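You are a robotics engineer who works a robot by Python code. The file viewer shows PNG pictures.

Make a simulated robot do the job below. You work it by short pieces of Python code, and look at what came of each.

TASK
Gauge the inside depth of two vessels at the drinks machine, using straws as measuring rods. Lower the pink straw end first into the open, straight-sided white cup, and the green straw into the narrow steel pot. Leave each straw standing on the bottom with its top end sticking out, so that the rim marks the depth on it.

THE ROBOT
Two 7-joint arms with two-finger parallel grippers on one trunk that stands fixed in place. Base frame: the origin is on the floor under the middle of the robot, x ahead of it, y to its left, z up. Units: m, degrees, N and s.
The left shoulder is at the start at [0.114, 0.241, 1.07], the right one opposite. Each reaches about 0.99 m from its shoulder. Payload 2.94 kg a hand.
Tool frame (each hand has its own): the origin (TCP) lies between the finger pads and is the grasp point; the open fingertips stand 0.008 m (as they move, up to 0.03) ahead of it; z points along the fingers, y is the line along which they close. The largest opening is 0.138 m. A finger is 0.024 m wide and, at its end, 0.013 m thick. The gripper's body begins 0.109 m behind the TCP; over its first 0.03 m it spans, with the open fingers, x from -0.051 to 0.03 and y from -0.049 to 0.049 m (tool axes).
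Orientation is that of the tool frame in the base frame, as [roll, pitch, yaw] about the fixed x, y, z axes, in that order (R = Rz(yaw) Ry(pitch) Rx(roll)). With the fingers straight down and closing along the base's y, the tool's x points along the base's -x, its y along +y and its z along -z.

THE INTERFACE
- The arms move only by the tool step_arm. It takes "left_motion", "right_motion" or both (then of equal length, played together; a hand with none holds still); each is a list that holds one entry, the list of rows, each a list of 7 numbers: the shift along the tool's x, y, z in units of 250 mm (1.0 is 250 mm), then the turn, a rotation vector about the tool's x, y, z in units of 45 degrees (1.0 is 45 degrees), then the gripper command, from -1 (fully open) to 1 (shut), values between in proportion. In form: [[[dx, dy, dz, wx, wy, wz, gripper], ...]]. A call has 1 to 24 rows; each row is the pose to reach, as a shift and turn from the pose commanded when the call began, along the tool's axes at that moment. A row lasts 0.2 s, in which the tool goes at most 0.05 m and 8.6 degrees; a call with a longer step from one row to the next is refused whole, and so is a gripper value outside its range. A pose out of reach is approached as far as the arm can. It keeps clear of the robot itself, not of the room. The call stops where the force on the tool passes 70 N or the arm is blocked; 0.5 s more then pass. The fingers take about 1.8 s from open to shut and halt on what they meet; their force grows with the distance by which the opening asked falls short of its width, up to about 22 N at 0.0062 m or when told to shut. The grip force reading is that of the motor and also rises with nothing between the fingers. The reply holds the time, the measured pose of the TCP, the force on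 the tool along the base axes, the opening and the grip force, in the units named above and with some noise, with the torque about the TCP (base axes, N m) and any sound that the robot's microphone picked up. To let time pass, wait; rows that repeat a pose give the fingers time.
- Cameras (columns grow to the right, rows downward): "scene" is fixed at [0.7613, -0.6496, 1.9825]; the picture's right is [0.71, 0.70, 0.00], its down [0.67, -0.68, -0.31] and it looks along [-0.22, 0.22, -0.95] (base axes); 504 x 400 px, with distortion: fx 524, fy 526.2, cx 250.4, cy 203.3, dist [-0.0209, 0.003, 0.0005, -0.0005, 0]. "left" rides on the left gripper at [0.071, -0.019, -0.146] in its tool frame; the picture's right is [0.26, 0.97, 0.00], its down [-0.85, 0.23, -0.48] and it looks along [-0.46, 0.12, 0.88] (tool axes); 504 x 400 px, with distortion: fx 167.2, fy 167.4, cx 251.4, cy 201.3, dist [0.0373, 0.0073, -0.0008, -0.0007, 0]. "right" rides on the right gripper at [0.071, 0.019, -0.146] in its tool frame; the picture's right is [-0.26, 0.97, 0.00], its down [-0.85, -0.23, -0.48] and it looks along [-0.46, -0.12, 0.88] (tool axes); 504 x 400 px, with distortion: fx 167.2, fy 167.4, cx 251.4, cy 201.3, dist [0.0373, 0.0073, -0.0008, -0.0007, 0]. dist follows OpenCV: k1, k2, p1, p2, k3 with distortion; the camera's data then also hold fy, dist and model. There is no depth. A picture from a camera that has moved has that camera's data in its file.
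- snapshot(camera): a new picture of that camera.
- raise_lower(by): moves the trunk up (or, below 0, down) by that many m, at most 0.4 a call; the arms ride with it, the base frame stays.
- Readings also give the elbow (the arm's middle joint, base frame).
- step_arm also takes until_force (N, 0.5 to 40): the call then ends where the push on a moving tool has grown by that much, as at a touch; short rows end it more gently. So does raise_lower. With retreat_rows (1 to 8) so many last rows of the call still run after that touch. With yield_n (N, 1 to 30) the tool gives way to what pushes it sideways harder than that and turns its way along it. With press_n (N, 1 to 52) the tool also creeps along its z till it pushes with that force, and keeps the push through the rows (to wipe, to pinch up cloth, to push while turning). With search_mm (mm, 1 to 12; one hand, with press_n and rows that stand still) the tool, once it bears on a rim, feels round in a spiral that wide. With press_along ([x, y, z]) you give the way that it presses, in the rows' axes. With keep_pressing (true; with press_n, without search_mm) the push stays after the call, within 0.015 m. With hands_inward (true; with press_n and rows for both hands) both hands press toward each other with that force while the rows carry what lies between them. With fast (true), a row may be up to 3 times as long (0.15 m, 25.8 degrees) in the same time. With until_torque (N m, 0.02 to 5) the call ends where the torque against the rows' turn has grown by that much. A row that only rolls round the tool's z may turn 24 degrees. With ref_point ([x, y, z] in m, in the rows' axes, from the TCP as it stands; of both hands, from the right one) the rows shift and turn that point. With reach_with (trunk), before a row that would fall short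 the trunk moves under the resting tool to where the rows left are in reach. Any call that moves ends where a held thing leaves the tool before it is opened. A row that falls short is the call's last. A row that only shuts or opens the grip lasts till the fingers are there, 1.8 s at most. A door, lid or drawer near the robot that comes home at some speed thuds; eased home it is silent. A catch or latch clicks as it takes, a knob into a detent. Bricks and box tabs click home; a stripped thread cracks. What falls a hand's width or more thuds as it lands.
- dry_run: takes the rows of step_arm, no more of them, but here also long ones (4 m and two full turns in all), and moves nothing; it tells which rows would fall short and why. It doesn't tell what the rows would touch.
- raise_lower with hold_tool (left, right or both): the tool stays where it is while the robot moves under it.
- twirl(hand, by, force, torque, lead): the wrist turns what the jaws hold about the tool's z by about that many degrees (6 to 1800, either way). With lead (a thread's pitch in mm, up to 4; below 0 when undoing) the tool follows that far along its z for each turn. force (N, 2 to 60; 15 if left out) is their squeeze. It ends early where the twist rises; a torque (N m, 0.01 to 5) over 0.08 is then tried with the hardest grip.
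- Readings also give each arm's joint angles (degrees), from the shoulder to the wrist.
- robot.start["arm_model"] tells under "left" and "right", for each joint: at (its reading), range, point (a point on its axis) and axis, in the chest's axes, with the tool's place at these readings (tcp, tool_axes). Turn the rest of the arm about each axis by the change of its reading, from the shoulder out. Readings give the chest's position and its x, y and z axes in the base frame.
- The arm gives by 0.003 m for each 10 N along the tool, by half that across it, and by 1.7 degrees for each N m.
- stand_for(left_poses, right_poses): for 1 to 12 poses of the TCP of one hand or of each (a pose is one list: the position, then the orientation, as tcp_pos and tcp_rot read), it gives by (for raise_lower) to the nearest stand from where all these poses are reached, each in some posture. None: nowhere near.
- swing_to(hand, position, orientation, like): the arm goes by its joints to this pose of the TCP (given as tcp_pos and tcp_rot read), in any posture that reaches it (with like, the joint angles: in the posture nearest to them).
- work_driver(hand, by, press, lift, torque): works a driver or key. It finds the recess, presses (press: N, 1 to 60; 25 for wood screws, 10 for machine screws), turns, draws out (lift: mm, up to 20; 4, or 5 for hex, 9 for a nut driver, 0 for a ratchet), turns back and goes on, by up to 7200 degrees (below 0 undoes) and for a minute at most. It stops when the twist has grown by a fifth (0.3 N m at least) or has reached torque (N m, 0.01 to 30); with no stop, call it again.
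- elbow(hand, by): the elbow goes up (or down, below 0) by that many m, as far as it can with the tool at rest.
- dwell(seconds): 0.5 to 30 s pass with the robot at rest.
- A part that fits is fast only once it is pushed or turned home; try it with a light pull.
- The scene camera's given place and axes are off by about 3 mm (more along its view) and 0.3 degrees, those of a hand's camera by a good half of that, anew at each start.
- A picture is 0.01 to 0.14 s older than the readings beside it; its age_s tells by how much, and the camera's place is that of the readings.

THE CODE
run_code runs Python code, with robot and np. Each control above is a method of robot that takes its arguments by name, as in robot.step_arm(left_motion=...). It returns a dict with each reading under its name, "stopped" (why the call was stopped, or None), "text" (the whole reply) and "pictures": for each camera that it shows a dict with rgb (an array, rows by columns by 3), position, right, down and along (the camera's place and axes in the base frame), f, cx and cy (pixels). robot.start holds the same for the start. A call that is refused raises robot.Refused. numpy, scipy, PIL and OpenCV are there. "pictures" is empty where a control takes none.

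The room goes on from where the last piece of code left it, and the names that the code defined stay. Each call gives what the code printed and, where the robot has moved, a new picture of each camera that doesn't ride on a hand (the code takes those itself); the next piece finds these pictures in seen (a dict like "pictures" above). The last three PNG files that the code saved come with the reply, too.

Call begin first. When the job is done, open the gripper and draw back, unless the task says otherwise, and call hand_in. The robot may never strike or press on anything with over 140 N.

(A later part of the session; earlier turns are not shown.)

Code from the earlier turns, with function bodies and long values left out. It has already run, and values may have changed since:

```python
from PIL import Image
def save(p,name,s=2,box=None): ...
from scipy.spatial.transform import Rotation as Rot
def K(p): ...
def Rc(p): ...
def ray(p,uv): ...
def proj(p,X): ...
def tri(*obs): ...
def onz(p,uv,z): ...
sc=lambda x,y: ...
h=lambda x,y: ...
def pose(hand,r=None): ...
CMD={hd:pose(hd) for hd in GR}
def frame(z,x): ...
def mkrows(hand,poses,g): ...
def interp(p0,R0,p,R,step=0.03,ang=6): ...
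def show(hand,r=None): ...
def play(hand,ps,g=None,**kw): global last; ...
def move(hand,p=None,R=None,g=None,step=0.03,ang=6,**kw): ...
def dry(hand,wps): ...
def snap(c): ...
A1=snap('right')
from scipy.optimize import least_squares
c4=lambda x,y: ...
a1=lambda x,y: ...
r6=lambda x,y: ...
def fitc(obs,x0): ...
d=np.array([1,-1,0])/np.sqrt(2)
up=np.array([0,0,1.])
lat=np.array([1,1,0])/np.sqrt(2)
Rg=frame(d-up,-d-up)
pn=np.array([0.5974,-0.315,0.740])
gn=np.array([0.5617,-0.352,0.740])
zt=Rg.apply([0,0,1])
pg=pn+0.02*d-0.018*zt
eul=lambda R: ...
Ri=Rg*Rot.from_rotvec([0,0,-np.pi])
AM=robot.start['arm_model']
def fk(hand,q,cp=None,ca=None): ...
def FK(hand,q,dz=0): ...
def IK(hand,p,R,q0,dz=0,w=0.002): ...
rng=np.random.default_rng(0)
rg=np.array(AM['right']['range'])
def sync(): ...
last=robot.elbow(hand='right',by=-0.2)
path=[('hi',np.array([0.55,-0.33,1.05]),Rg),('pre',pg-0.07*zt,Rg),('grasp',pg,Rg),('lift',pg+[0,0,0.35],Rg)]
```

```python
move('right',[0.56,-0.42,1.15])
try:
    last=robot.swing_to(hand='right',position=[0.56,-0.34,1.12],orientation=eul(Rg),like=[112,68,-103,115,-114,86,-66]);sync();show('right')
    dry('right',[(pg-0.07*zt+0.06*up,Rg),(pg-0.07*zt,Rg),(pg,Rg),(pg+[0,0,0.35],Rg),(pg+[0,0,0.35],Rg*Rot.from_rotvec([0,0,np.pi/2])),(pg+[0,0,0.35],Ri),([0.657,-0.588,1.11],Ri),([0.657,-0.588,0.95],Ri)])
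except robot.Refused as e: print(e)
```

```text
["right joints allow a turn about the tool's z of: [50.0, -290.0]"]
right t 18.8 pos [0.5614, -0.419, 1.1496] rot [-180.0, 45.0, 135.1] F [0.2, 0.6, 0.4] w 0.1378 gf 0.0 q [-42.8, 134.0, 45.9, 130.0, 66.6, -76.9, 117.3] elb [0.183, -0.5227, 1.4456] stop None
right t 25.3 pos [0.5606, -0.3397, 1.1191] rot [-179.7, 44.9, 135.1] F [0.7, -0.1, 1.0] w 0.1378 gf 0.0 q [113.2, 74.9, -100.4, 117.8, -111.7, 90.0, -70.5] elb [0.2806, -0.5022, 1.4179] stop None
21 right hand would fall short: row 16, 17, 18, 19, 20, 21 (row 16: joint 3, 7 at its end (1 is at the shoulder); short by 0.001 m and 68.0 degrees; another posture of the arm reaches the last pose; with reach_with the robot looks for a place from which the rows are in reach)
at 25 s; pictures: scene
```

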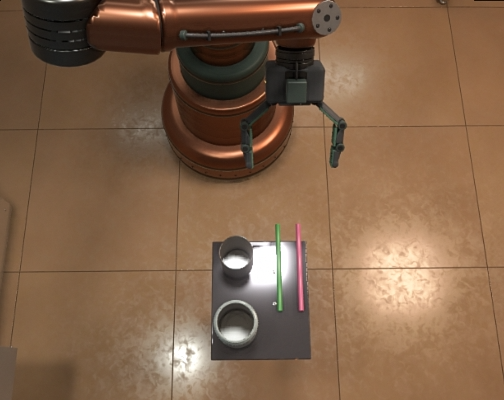

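```python
G=lambda w:1-2*w/0.138
move('right',pg-0.07*zt+0.06*up,Rg,g=G(0.036))
move('right',pg-0.06*zt,Rg,step=0.02)
B1=snap('right');save(B1,'b1.png',2.5)
print(proj(B1,[pn,pn+0.211*d,gn,gn+0.211*d])*2.5)
```

```text
["right joints allow a turn about the tool's z of: [250.0, -150.0]"]
right t 27.7 pos [0.5667, -0.2843, 0.8656] rot [179.9, 45.1, 135.0] F [-0.7, 0.0, -0.3] w 0.036 gf 0.1 q [89.9, 50.1, -107.6, 108.1, -132.0, 84.7, -45.4] elb [0.3949, -0.4138, 1.2757] stop None
["right joints allow a turn about the tool's z of: [250.0, -150.0]"]
right t 28.9 pos [0.5732, -0.2896, 0.7965] rot [180.0, 45.1, 135.0] F [-0.3, -0.2, -0.2] w 0.036 gf 0.0 q [83.5, 45.7, -109.2, 101.1, -137.2, 81.2, -43.5] elb [0.4017, -0.4041, 1.226] stop None
[[621.19032696 405.71300188]
 [664.9622514  509.38107662]
 [526.46813344 432.17173113]
 [614.92445803 521.39774902]]
at 29 s; pictures: scene, b1.png
```

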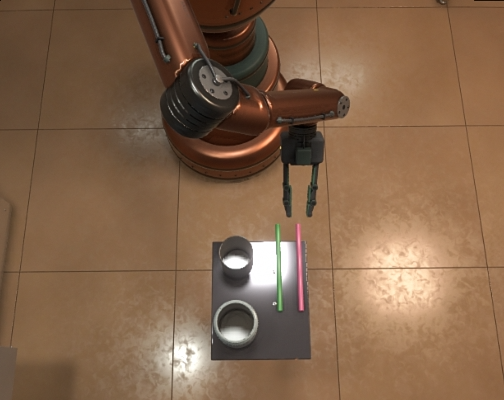

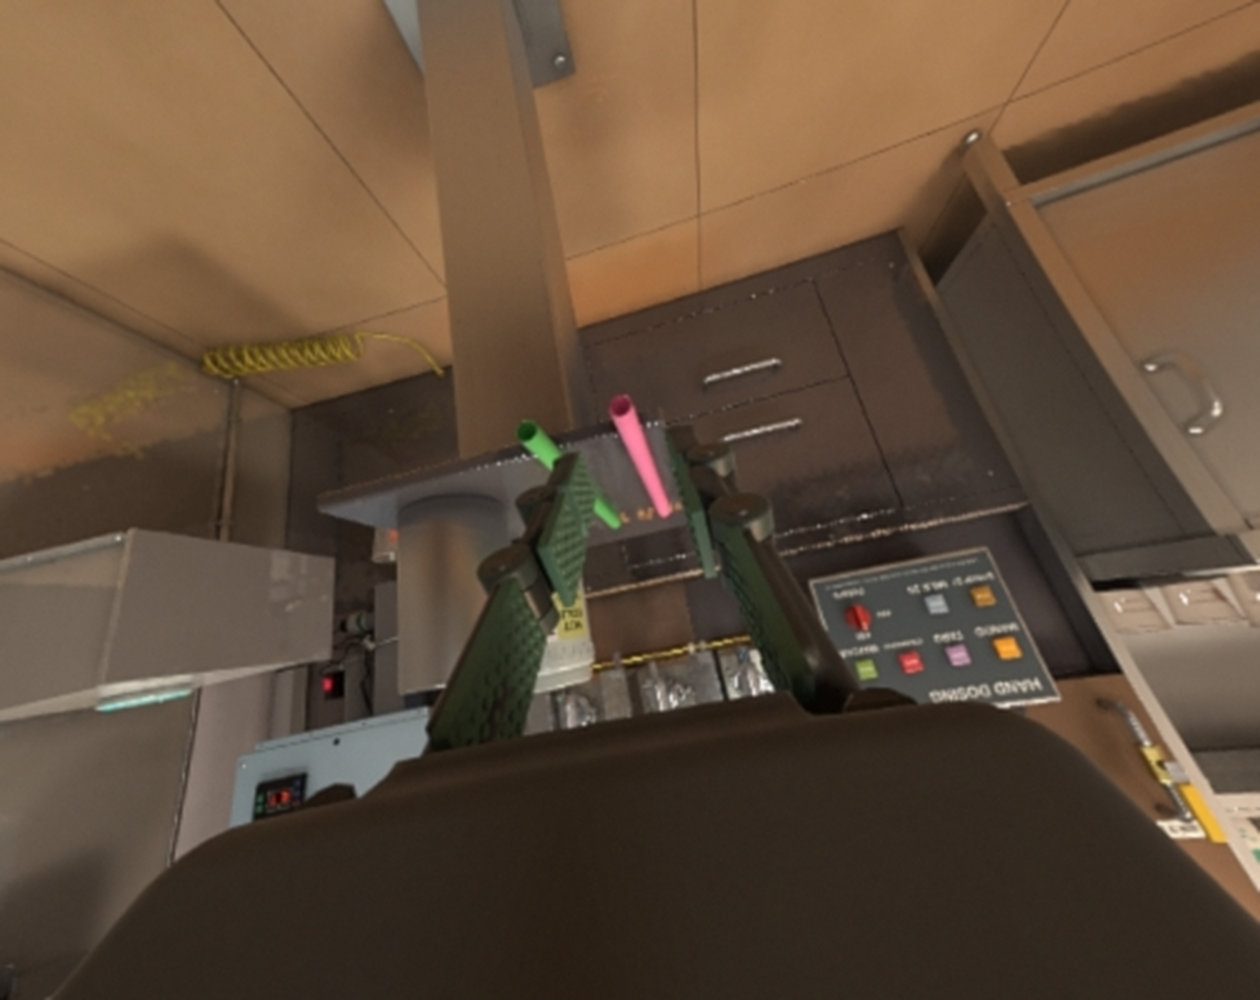

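```python
from PIL import ImageDraw
def over(p,pts,name,s,box):
    im=Image.fromarray(np.asarray(p['rgb']).astype(np.uint8)).crop(box);im=im.resize((int(im.width*s),int(im.height*s)),Image.LANCZOS);dr=ImageDraw.Draw(im)
    if len(pts):
      for u,v in proj(p,pts):
        x=(u+.5-box[0])*s;y=(v+.5-box[1])*s;dr.ellipse([x-2,y-2,x+2,y+2],fill=(0,255,255))
    im.save(name)
p_,R_=pose('right')
pts=[p_+R_.apply([x,y,z]) for x in(-.012,.012) for y in(-.018,.018) for z in(0.03,0,-0.04)]
over(B1,pts+[pn,gn],'o.png',7,(190,150,320,280))
im=Image.fromarray(A1['rgb']).crop((235,120,280,170)).resize((720,800),Image.BICUBIC).rotate(90,expand=True);im.save('lab.png')
```

```text
at 29 s; pictures: o.png, lab.png
```

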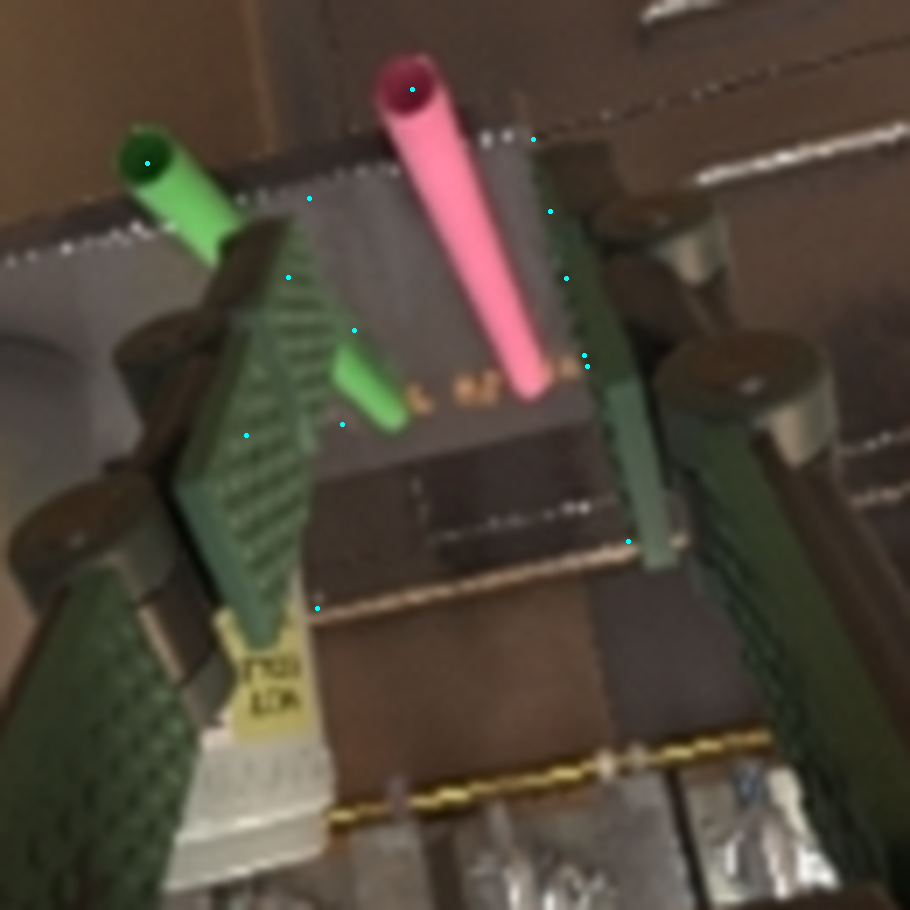

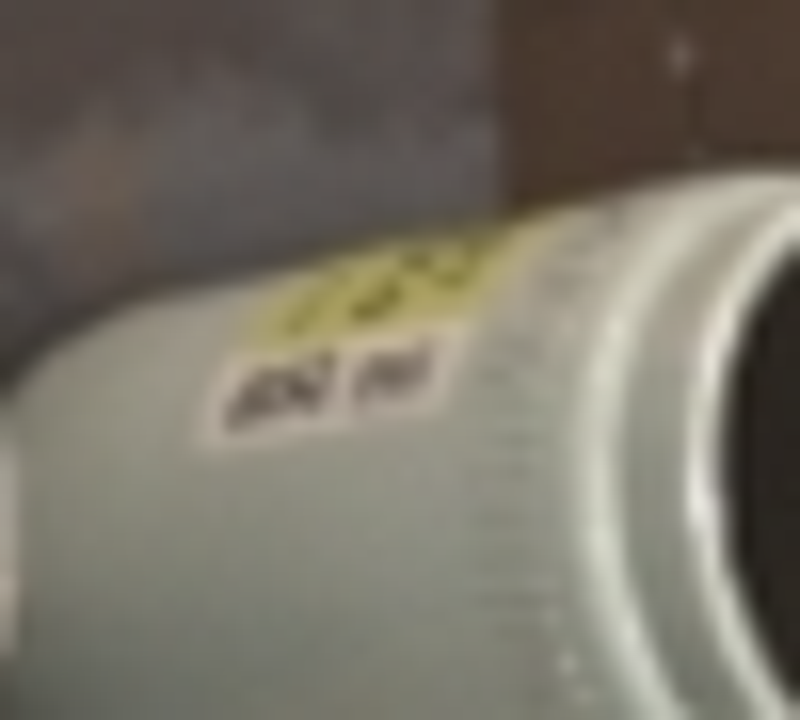

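```python
pg=pn+0.017*d-0.014*zt
move('right',pg,Rg,step=0.01,until_force=4)
B2=snap('right');over(B2,[pn,gn],'o.png',7,(190,150,320,280))
```

```text
["right joints allow a turn about the tool's z of: [240.0, -150.0]"]
right t 31.9 pos [0.6022, -0.3203, 0.751] rot [179.9, 44.9, 134.9] F [1.0, -0.1, -0.1] w 0.036 gf 0.0 q [79.2, 44.5, -110.2, 91.5, -140.1, 73.9, -46.5] elb [0.3974, -0.4058, 1.1996] stop None
at 32 s; pictures: scene, o.png
```

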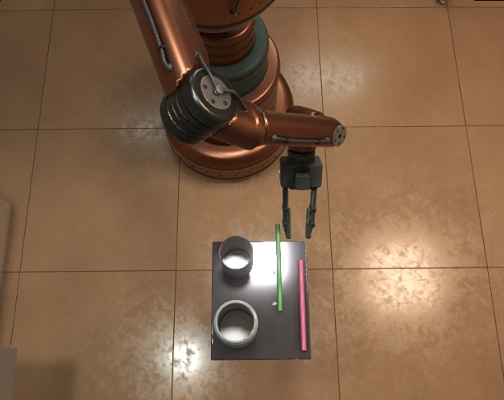

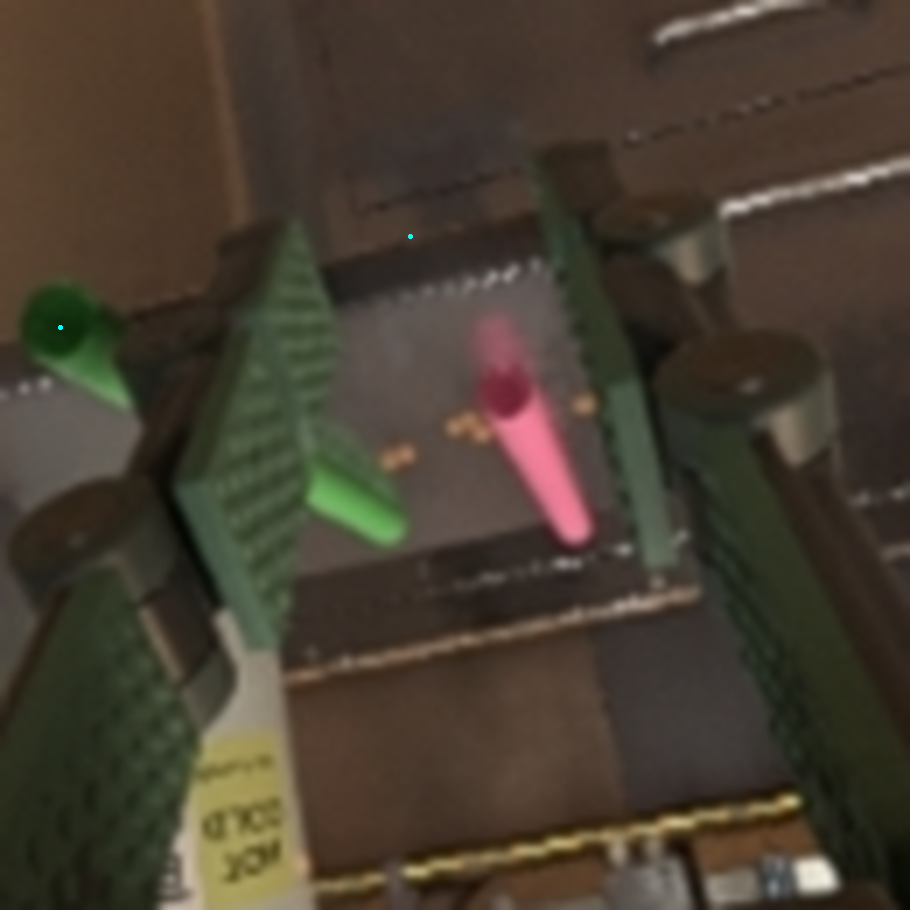

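```python
S2=seen['scene']
print(last['text'])
last=robot.dwell(seconds=1.0)
S3=snap('scene');B3=snap('right')
save(S2,'s2.png',5,(170,190,350,380));save(S3,'s3.png',5,(170,190,350,380));over(B3,[],'o.png',7,(190,150,320,280))
```

```text
time: 31.9
left_tcp_pos: [0.4496, 0.201, 1.1804]
left_tcp_rot: [179.9, 0.3, 180.0]
left_wrist_force: [-0.7, -0.2, -0.5]
left_torque: [-0.01, 0.0, 0.01]
left_width: 0.1377
left_grasp_force: 0.0
left_joint angles: [86.8, 70.2, -45.1, 127.8, 116.3, -106.1, 82.3]
left_elbow: [0.3116, 0.5132, 1.3275]
right_tcp_pos: [0.6022, -0.3203, 0.751]
right_tcp_rot: [179.9, 44.9, 134.9]
right_wrist_force: [1.0, -0.1, -0.1]
right_torque: [0.01, -0.01, 0.01]
right_width: 0.036
right_grasp_force: 0.0
right_joint angles: [79.2, 44.5, -110.2, 91.5, -140.1, 73.9, -46.5]
right_elbow: [0.3974, -0.4058, 1.1996]
right joints allow a turn about the tool's z of: [240.0, -150.0]
trunk travel left (down, up): [-0.405, 0.329]
chest position: [0.0193, -0.0007, 1.2312]
chest axes: [[0.9985, 0.0, -0.0555], [0.0, 1.0, -0.0001], [0.0555, 0.0001, 0.9985]]
at 33 s; pictures: scene, s2.png, s3.png, o.png
```

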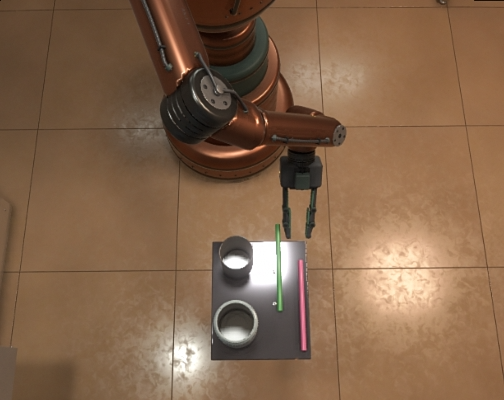

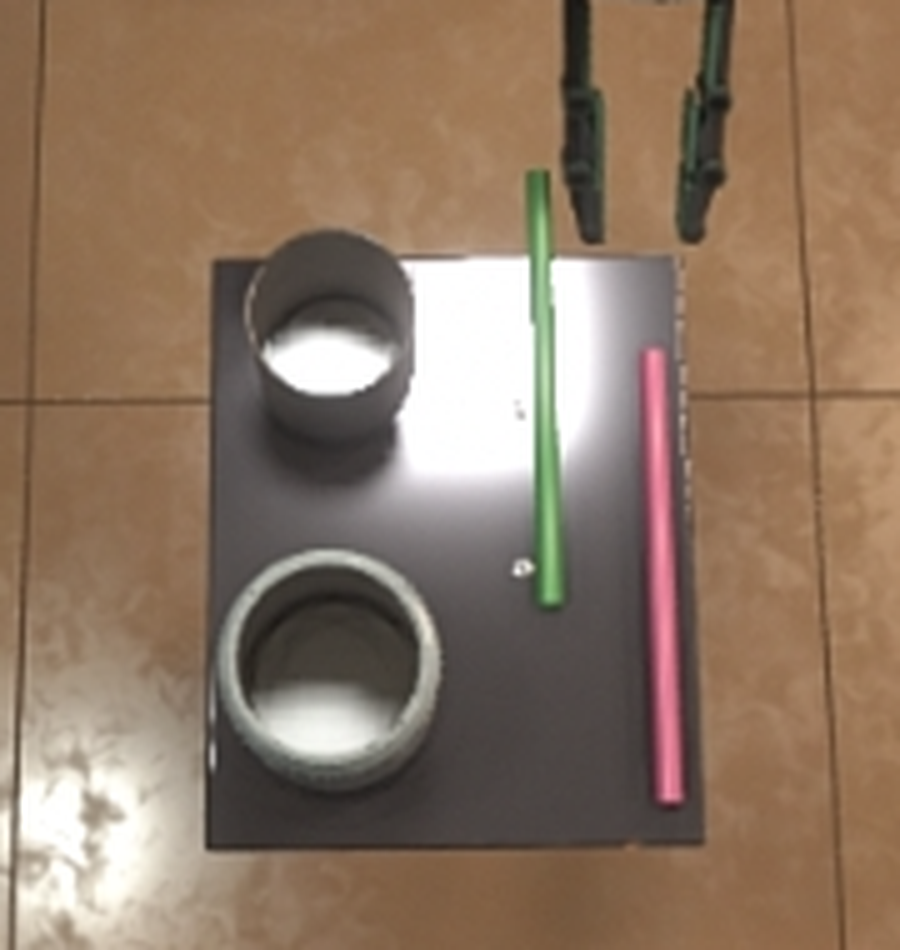

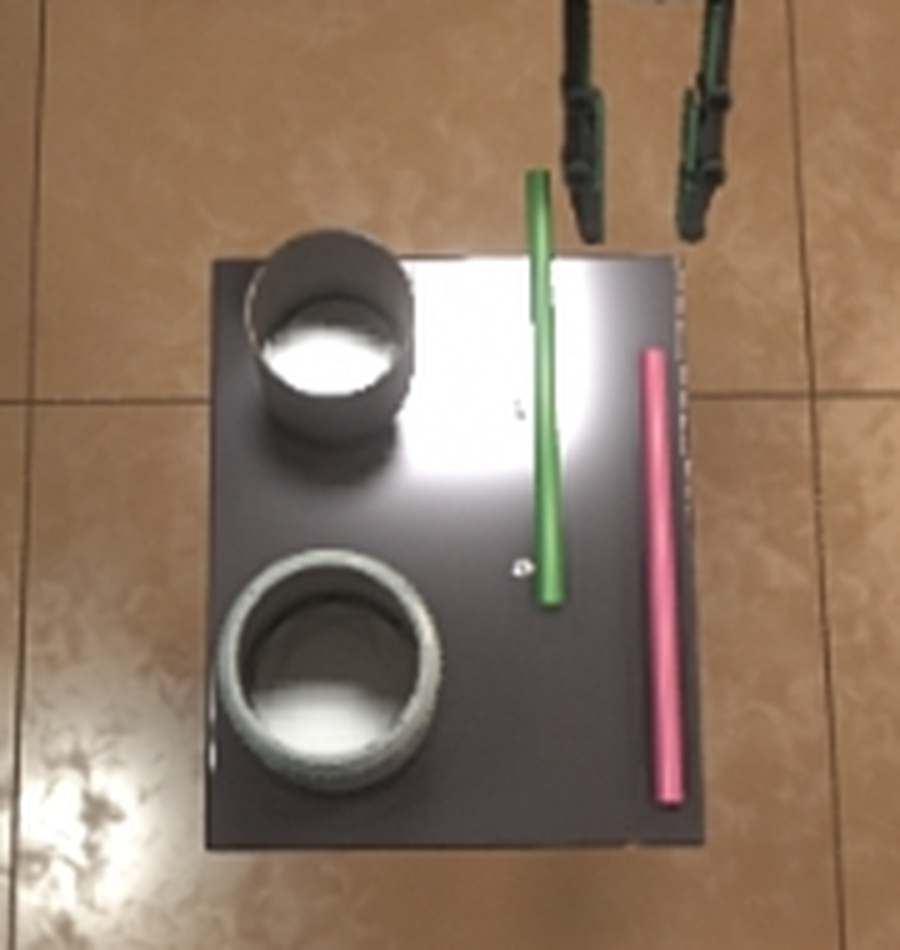

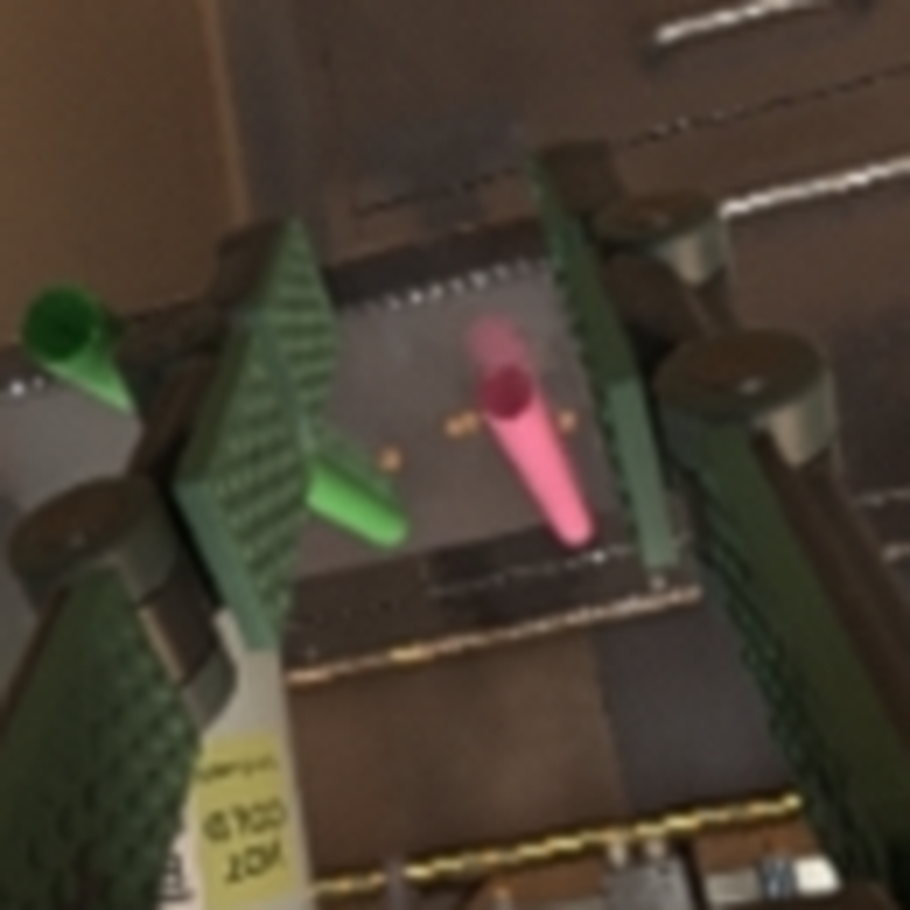

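```python
b7=lambda x,y:(190+x/7-.43,150+y/7-.43)
pn2,e=tri((S3,sc(653,349)),(B3,b7(506,392)));print(pn2,e)
pf2,e=tri((S3,sc(671,803)),(B3,b7(576,528)));print(pf2,e, np.linalg.norm(pf2-pn2))
print('s,lat',pn2@d,pn2@lat,pf2@d,pf2@lat,'old',pn@d,pn@lat,'green',gn@d,gn@lat)
print('gn',tri((S3,sc(538,170)),(B3,b7(58,324)),(B1,b7(146,159))))
SL=lambda s,l,z:s*d+l*lat+z*up
# free patch: s 0.69..0.73 ; lowest corner is ~0.011 ahead of and ~0.029 below the TCP
p0=CMD['right'][0]
move('right',p0+[0,0,0.03],step=0.015)
move('right',SL(0.693,0.188,0.778),g=G(0.012),step=0.015)
move('right',step=0.01)
B4=snap('right');over(B4,[pn2,pf2],'o.png',7,(190,150,320,280))
```

```text
[ 0.66285091 -0.37761245  0.73948919] [0.0002, 0.0002]
[ 0.81186295 -0.52656655  0.74072492] [0.0, 0.0] 0.21069750843444082
s,lat 0.7357186920284078 0.20169404810149483 0.9464125726904138 0.20173501806144992 old 0.645164227154606 0.19968695500708103 green 0.6460834659701484 0.14828029201481902
gn (array([ 0.5614385 , -0.35161561,  0.73928664]), [0.0004, 0.0004, 0.0001])
["right joints allow a turn about the tool's z of: [250.0, -140.0]"]
right t 34.1 pos [0.603, -0.3208, 0.7803] rot [179.9, 44.9, 134.9] F [0.4, 0.1, 0.3] w 0.036 gf 0.0 q [82.1, 47.1, -109.8, 95.0, -138.2, 75.2, -47.6] elb [0.3943, -0.4133, 1.2193] stop None
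["right joints allow a turn about the tool's z of: [250.0, -140.0]"]
right t 35.2 pos [0.6248, -0.3579, 0.7783] rot [-180.0, 44.9, 135.1] F [-0.4, -0.4, -0.2] w 0.0121 gf 0.1 q [81.5, 49.9, -110.3, 91.5, -138.5, 70.2, -51.2] elb [0.3889, -0.4306, 1.2252] stop None
["right joints allow a turn about the tool's z of: [250.0, -140.0]"]
right t 35.4 pos [0.6248, -0.3576, 0.7786] rot [-179.9, 45.1, 134.9] F [0.7, -0.5, -0.1] w 0.0121 gf 0.1 q [81.6, 49.9, -110.3, 91.5, -138.5, 70.2, -51.2] elb [0.3889, -0.4306, 1.2252] stop None
at 35 s; pictures: scene, o.png
```

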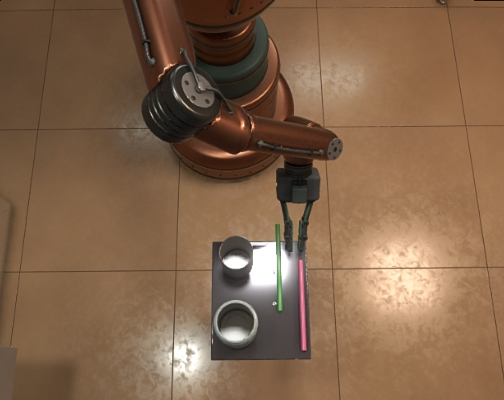

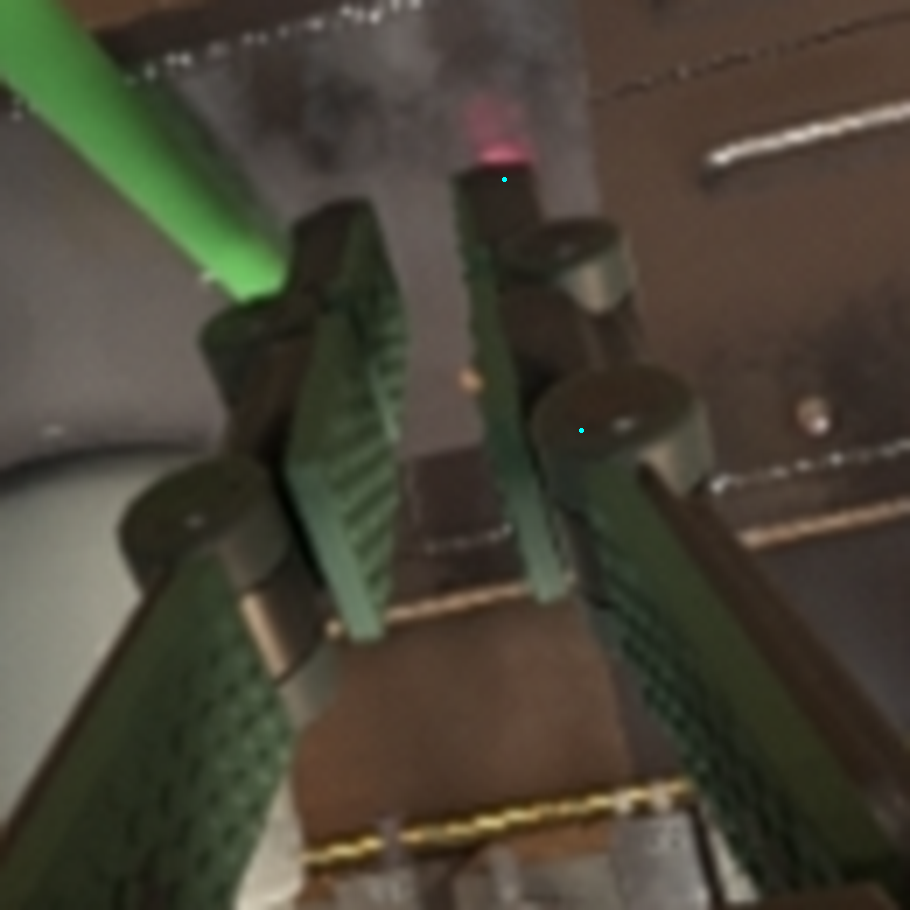

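```python
sync()
p0=CMD['right'][0]
move('right',[p0[0],p0[1],0.768],Rg,step=0.005)
move('right',[p0[0],p0[1],0.754],Rg,step=0.0008,until_force=3)
print(last['text'])
```

```text
["right joints allow a turn about the tool's z of: [250.0, -140.0]"]
right t 36.6 pos [0.6246, -0.3583, 0.7684] rot [179.4, 45.1, 135.0] F [-0.4, -0.5, 0.4] w 0.0121 gf 0.0 q [80.5, 49.4, -110.5, 90.8, -139.9, 69.3, -50.4] elb [0.3862, -0.4276, 1.2179] stop None
["right joints allow a turn about the tool's z of: [250.0, -140.0]", "stopped in row 13 (right hand): the force on the tool changed by as much as was asked; the commanded pose now lies on the row's line, as far along as the tool got"]
!! short/stopped stopped in row 13 (right hand): the force on the tool changed by as much as was asked; the commanded pose now lies on the row's line, as far along as the tool got [-0.0007  0.0014  0.0079]
right t 39.7 pos [0.6241, -0.3562, 0.7619] rot [179.7, 45.0, 135.1] F [-0.4, -0.4, 1.2] w 0.0122 gf 0.2 q [79.8, 48.7, -110.5, 89.8, -140.1, 69.2, -50.3] elb [0.3899, -0.4261, 1.2124] stop stopped in row 13 (right hand): the force on the tool changed by as much as was asked; the commanded pose now lies on the row's line, as far along as the tool got
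time: 39.7
left_tcp_pos: [0.4495, 0.2009, 1.1804]
left_tcp_rot: [179.8, 0.3, 180.0]
left_wrist_force: [-0.8, 0.1, 0.0]
left_torque: [0.0, 0.02, -0.03]
left_width: 0.1377
left_grasp_force: 0.0
left_joint angles: [86.7, 70.2, -45.1, 127.8, 116.3, -106.1, 82.3]
left_elbow: [0.3116, 0.5132, 1.3275]
right_tcp_pos: [0.6241, -0.3562, 0.7619]
right_tcp_rot: [179.7, 45.0, 135.1]
right_wrist_force: [-0.4, -0.4, 1.2]
right_torque: [-0.08, 0.01, -0.01]
right_width: 0.0122
right_grasp_force: 0.2
right_joint angles: [79.8, 48.7, -110.5, 89.8, -140.1, 69.2, -50.3]
right_elbow: [0.3899, -0.4261, 1.2124]
right joints allow a turn about the tool's z of: [250.0, -140.0]
trunk travel left (down, up): [-0.402, 0.332]
chest position: [0.0203, -0.0006, 1.2321]
chest axes: [[0.9985, 0.0, -0.0554], [0.0, 1.0, 0.0], [0.0554, 0.0, 0.9985]]
stopped in row 13 (right hand): the force on the tool changed by as much as was asked; the commanded pose now lies on the row's line, as far along as the tool got
at 40 s; pictures: scene
```

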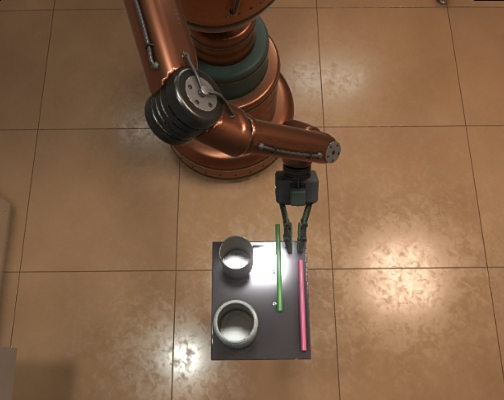

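```python
def where(hand='right',n=1):
    global last
    ps=[]
    for i in range(n):
        last=robot.dwell(seconds=0.5);ps.append(pose(hand))
    p=np.mean([a for a,b in ps],0);R=Rot.concatenate([b for a,b in ps]).mean()
    print('s,lat,z',round(p@d,4),round(p@lat,4),round(p[2],4),np.round(eul(R),1),'F',last[hand+'_wrist_force'],'w',last[hand+'_width'],last[hand+'_grasp_force'])
    return p,R
move('right',CMD['right'][0]+[0,0,0.022],Rg,step=0.008)
CMD['right']=where(n=2)
move('right',SL(0.744,0.2015,0.784),Rg,g=G(0.032),step=0.012)
CMD['right']=where(n=2)
B5=snap('right');over(B5,[pn2,pf2],'o.png',7,(190,130,320,260))
S4=snap('scene');over(S4,[pn2,pf2],'s.png',6,(250,200,350,370))
```

```text
["right joints allow a turn about the tool's z of: [250.0, -140.0]"]
right t 40.6 pos [0.6222, -0.3561, 0.7828] rot [179.6, 45.0, 134.6] F [-0.2, -0.2, 0.3] w 0.0119 gf 0.1 q [81.8, 50.5, -110.1, 92.2, -138.5, 70.3, -51.1] elb [0.3882, -0.432, 1.226] stop None
s,lat,z 0.6917 0.1882 0.7826 [179.6  45.  134.6] F [-0.2, -0.5, -1.2] w 0.0119 0.0
["right joints allow a turn about the tool's z of: [260.0, -130.0]"]
right t 42.9 pos [0.67, -0.3841, 0.7847] rot [-179.7, 44.8, 135.1] F [-0.1, 0.0, 0.0] w 0.0321 gf 0.1 q [81.5, 50.3, -109.3, 82.5, -135.5, 64.1, -59.1] elb [0.3862, -0.4319, 1.2288] stop None
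s,lat,z 0.7453 0.2022 0.785 [-179.7   44.9  135.1] F [0.7, 0.4, 0.5] w 0.0321 0.1
at 44 s; pictures: scene, o.png, s.png
```

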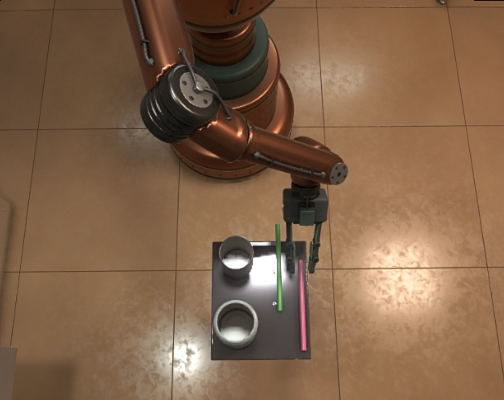

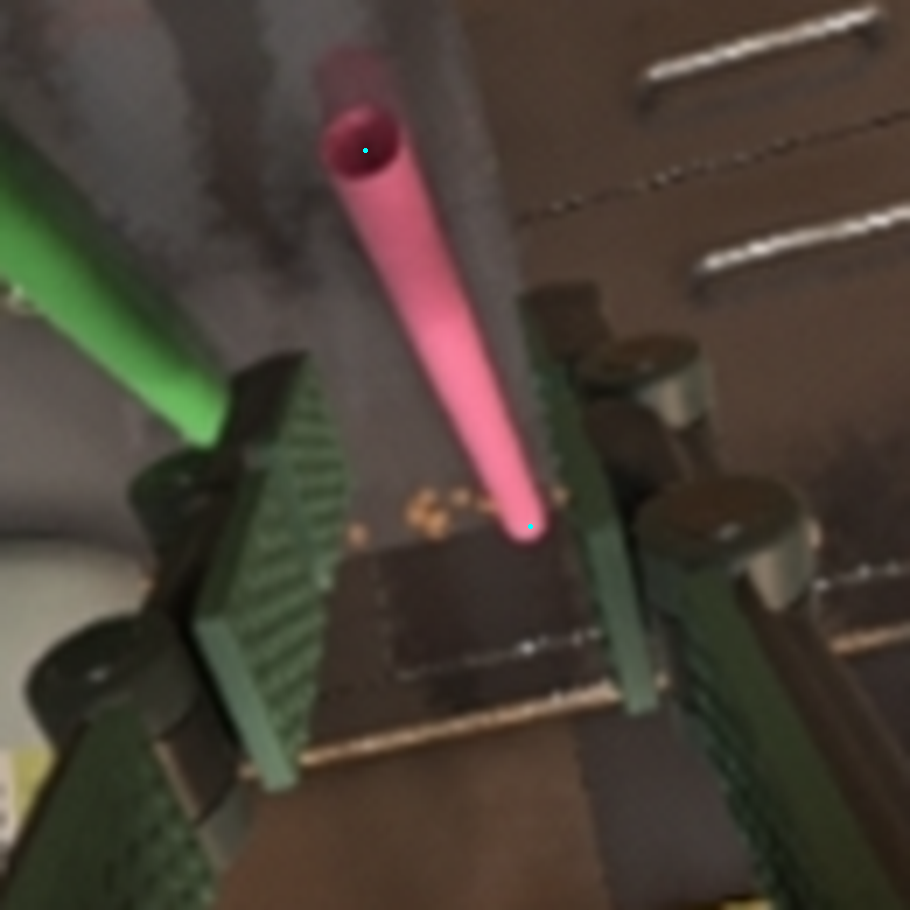

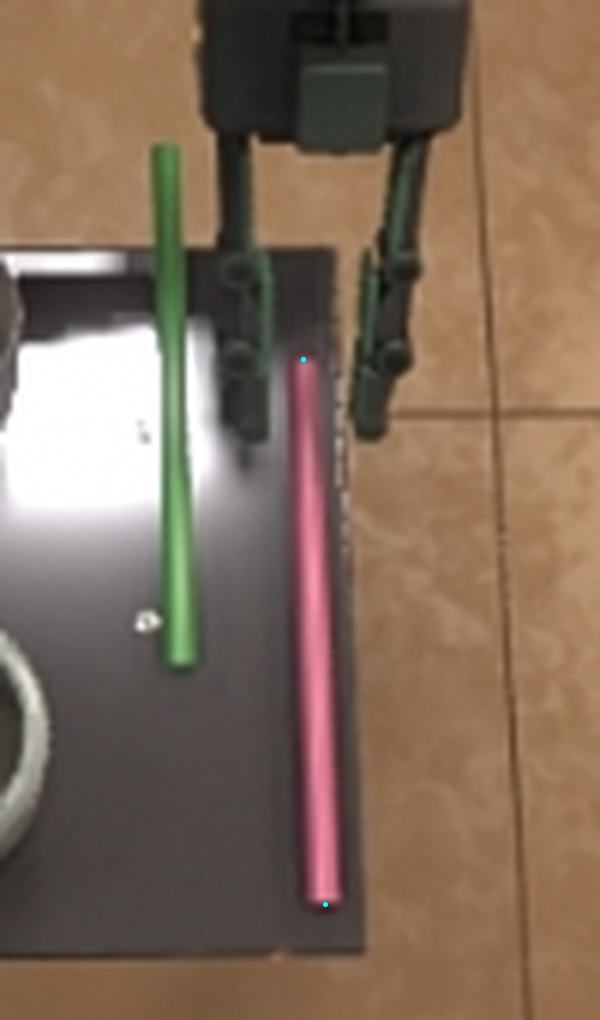

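```python
move('right',SL(0.744,0.2012,0.768),Rg,step=0.004,until_force=4)
move('right',g=G(0.022))
CMD['right']=where(n=2)
move('right',SL(0.744,0.2012,0.7632),Rg,step=0.001,until_force=3)
where(n=2)
B5=snap('right');over(B5,[pn2,pf2],'o.png',7,(190,130,320,260))
```

```text
["right joints allow a turn about the tool's z of: [260.0, -130.0]"]
right t 45.4 pos [0.6694, -0.3844, 0.7675] rot [-179.7, 45.0, 135.1] F [-0.3, 1.2, -0.4] w 0.0321 gf 0.0 q [79.7, 48.8, -109.4, 80.7, -136.7, 63.4, -58.1] elb [0.3864, -0.4252, 1.211] stop None
["right joints allow a turn about the tool's z of: [260.0, -130.0]"]
right t 45.9 pos [0.6697, -0.3844, 0.7671] rot [-179.6, 44.9, 135.7] F [-0.5, 0.0, -0.6] w 0.0218 gf 0.1 q [79.7, 48.9, -109.5, 80.8, -137.0, 63.0, -58.2] elb [0.3875, -0.4279, 1.2139] stop None
s,lat,z 0.7454 0.2017 0.7672 [-179.6   44.8  135.6] F [0.2, 0.1, -0.3] w 0.0218 0.1
["right joints allow a turn about the tool's z of: [260.0, -130.0]"]
right t 48.2 pos [0.6686, -0.3844, 0.7636] rot [179.7, 45.4, 134.7] F [-0.3, -0.5, 0.4] w 0.0218 gf 0.1 q [79.3, 48.6, -109.5, 80.7, -137.9, 63.5, -56.9] elb [0.39, -0.4271, 1.2092] stop None
s,lat,z 0.7446 0.201 0.7636 [179.7  45.4 134.7] F [0.3, -0.1, -0.2] w 0.0218 0.0
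at 49 s; pictures: scene, o.png
```

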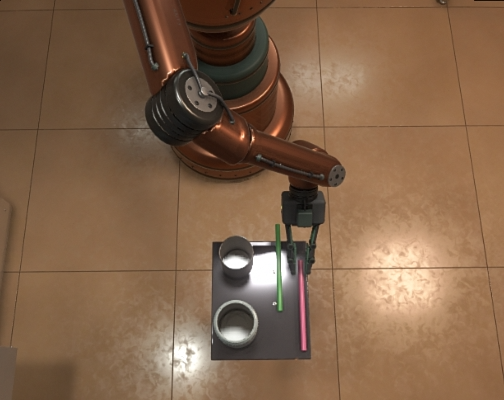

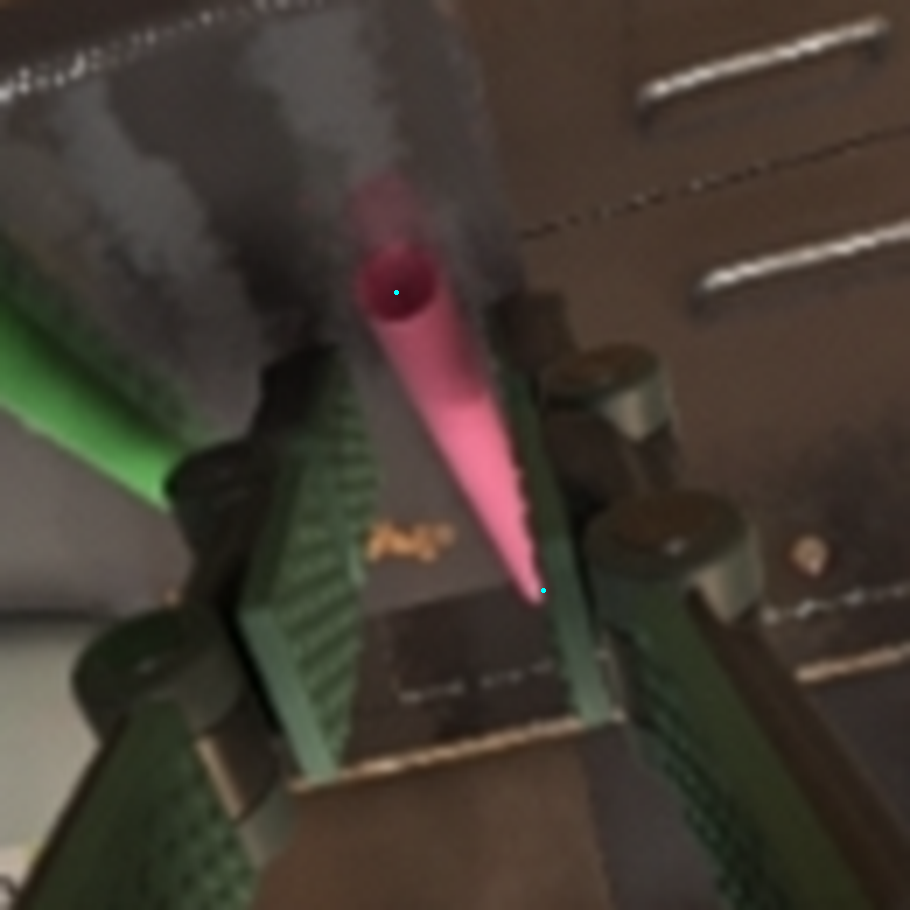

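```python
move('right',CMD['right'][0]-[0,0,0.001],step=0.0005,until_force=3)
where(n=2)
move('right',g=G(0.015))
move('right',g=G(0.0085))
where(n=2)
B6=snap('right');over(B6,[pn2,pf2],'o.png',7,(190,130,320,260))
```

```text
["right joints allow a turn about the tool's z of: [260.0, -130.0]"]
right t 50.0 pos [0.6675, -0.3823, 0.7617] rot [179.7, 45.4, 134.7] F [0.6, -0.2, 0.7] w 0.0218 gf 0.1 q [79.2, 48.4, -109.4, 80.7, -138.0, 63.5, -56.7] elb [0.3888, -0.4268, 1.2114] stop None
s,lat,z 0.7424 0.2017 0.7618 [179.7  45.4 134.7] F [0.3, 0.1, 0.3] w 0.0218 0.2
["right joints allow a turn about the tool's z of: [260.0, -130.0]"]
right t 51.6 pos [0.6672, -0.382, 0.7618] rot [179.7, 45.4, 134.7] F [0.3, -1.0, -0.7] w 0.0152 gf 0.1 q [79.2, 48.4, -109.4, 80.7, -138.0, 63.6, -56.7] elb [0.3888, -0.4268, 1.2114] stop None
["right joints allow a turn about the tool's z of: [260.0, -130.0]"]
right t 52.4 pos [0.6676, -0.3819, 0.7619] rot [179.7, 45.4, 134.7] F [0.1, 0.0, -0.7] w 0.0122 gf 8.9 q [79.2, 48.3, -109.4, 80.6, -137.9, 63.5, -56.8] elb [0.3896, -0.4292, 1.209] stop None
s,lat,z 0.7422 0.2021 0.762 [179.7  45.4 134.7] F [0.6, -0.3, 0.0] w 0.0122 9.0
at 53 s; pictures: scene, o.png
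```

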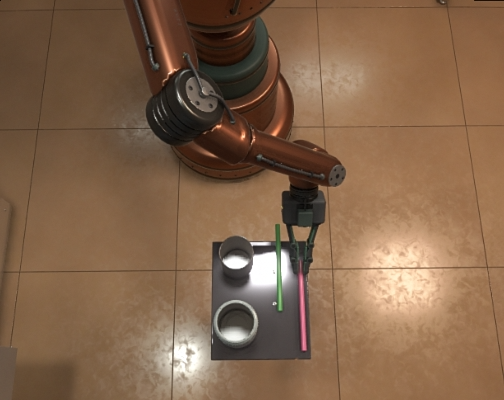

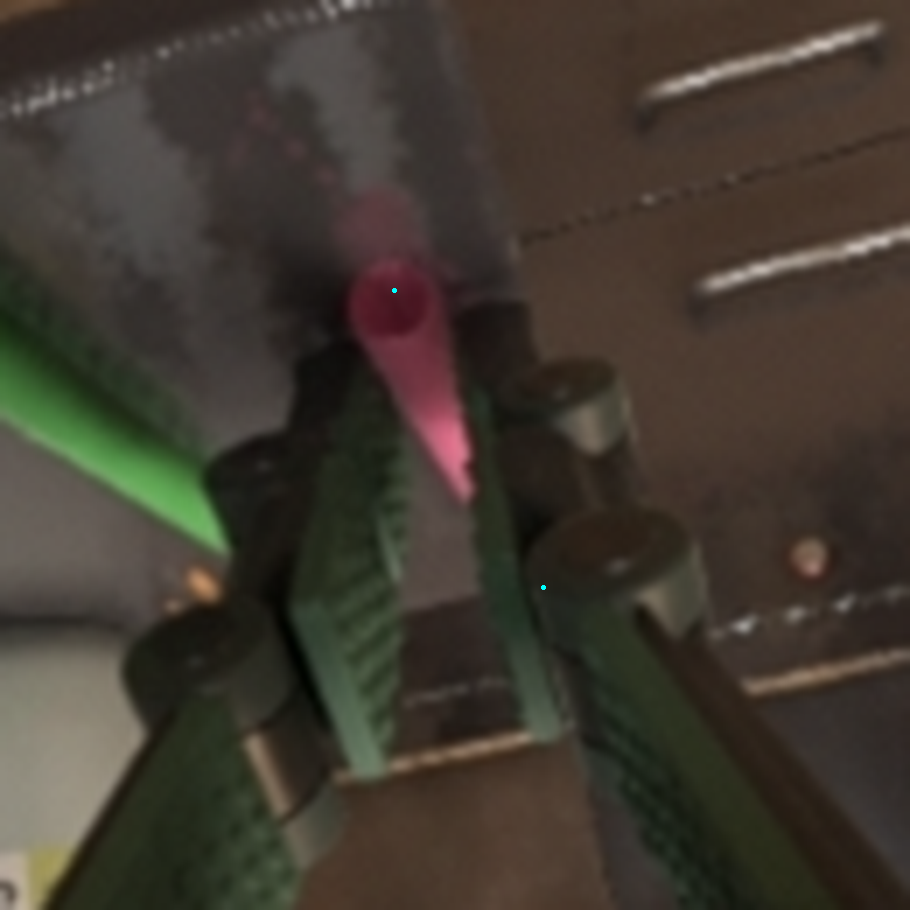

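```python
pgr,Rgr=pose('right')
tip_t=Rgr.inv().apply(pf2-pgr); top_t=Rgr.inv().apply(pn2-pgr); print(tip_t,top_t)
move('right',CMD['right'][0]+[0,0,0.012],step=0.004)
move('right',CMD['right'][0]+[0,0,0.018]-0.012*lat,step=0.006)
p_,R_=where(n=3)
E=[p_+R_.apply(top_t),p_+R_.apply(tip_t)]
B7=snap('right');over(B7,E,'o.png',7,(190,130,320,260))
S4=snap('scene');over(S4,E,'s.png',6,(250,200,350,370))
```

```text
[-1.28132853e-01 -5.61349804e-05  1.60378630e-01] [ 0.02068419 -0.00041933  0.01122504]
["right joints allow a turn about the tool's z of: [260.0, -130.0]"]
right t 54.8 pos [0.6686, -0.3835, 0.7747] rot [179.7, 45.4, 134.7] F [-0.2, 0.1, -0.4] w 0.0122 gf 8.9 q [80.3, 49.5, -109.3, 82.1, -137.2, 64.1, -57.4] elb [0.3859, -0.4294, 1.2184] stop None
["right joints allow a turn about the tool's z of: [260.0, -130.0]"]
right t 55.9 pos [0.6592, -0.3914, 0.7923] rot [179.6, 45.3, 134.8] F [-0.3, -0.5, 1.0] w 0.0122 gf 9.1 q [81.9, 52.5, -109.7, 86.2, -137.2, 65.1, -57.1] elb [0.3823, -0.4458, 1.2346] stop None
s,lat,z 0.7428 0.1896 0.7923 [179.8  45.3 134.6] F [0.9, -1.4, -0.6] w 0.0122 9.3
at 57 s; pictures: scene, o.png, s.png
```

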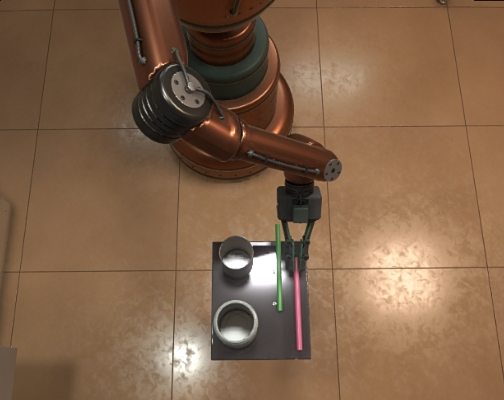

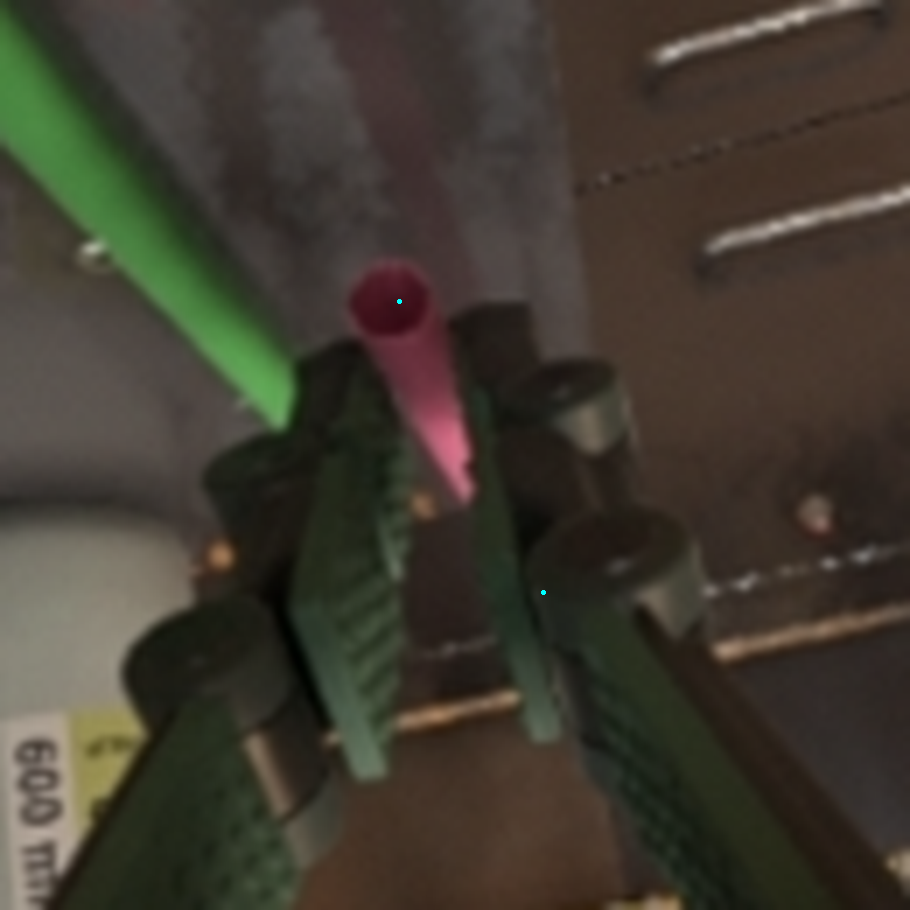

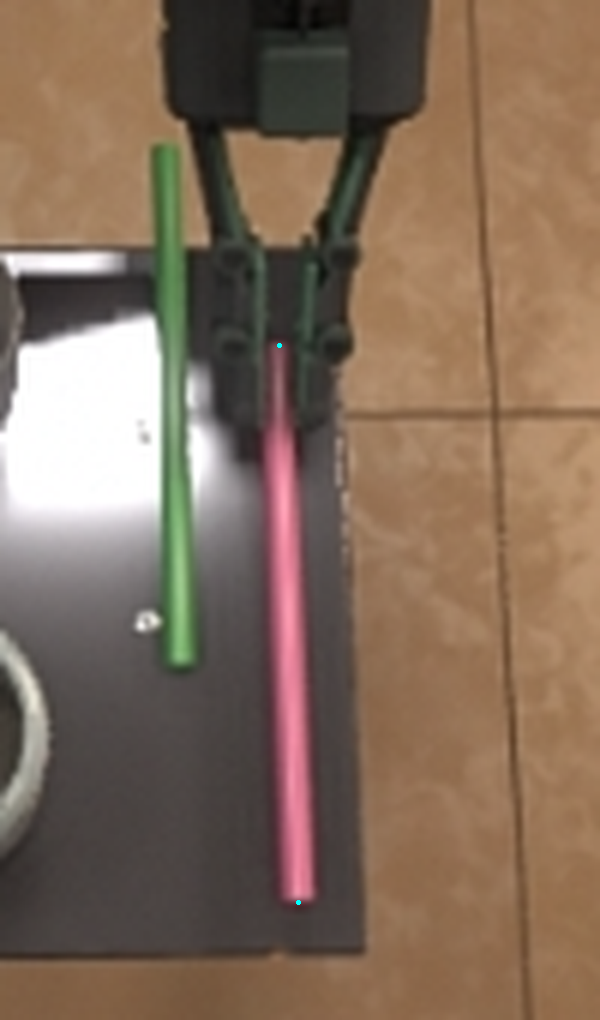

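```python
move('right',SL(0.743,0.185,0.93),Rg,step=0.02)
ph=SL(0.76,0.14,1.13)
move('right',ph,Rg,step=0.02)
dry('right',[(ph,Rg*Rot.from_rotvec([0,0,np.pi/2])),(ph,Rg*Rot.from_rotvec([0,0,np.pi*0.99])),([0.657,-0.588,1.12],Rg*Rot.from_rotvec([0,0,np.pi*0.98])),([0.657,-0.588,0.95],Rg*Rot.from_rotvec([0,0,np.pi*0.98]))])
RL=frame([0.35,-0.9,-0.25],[0,0,1])
print(robot.stand_for(left_poses=[[0.77,-0.17,0.97]+eul(RL)])['text'])
dry('left',[([0.6,0.1,1.1],frame([0.3,-0.3,-0.8],[0,-1,0])),([0.77,-0.17,0.97],RL)])
```

```text
["right joints allow a turn about the tool's z of: [280.0, -120.0]"]
right t 59.4 pos [0.6528, -0.394, 0.9293] rot [179.8, 45.3, 134.6] F [0.6, -0.6, 0.3] w 0.0122 gf 8.8 q [95.1, 63.7, -108.7, 98.2, -127.8, 70.7, -65.5] elb [0.3472, -0.4783, 1.3255] stop None
["right joints allow a turn about the tool's z of: [260.0, -90.0]"]
right t 62.1 pos [0.6336, -0.4371, 1.1308] rot [179.5, 45.2, 134.8] F [-0.2, -0.7, 0.4] w 0.0122 gf 9.2 q [111.1, 81.1, -103.4, 103.4, -114.4, 78.4, -87.3] elb [0.2524, -0.531, 1.406] stop None
12 every row is in reach
by: -0.2
7 every row is in reach
at 62 s; pictures: scene
```

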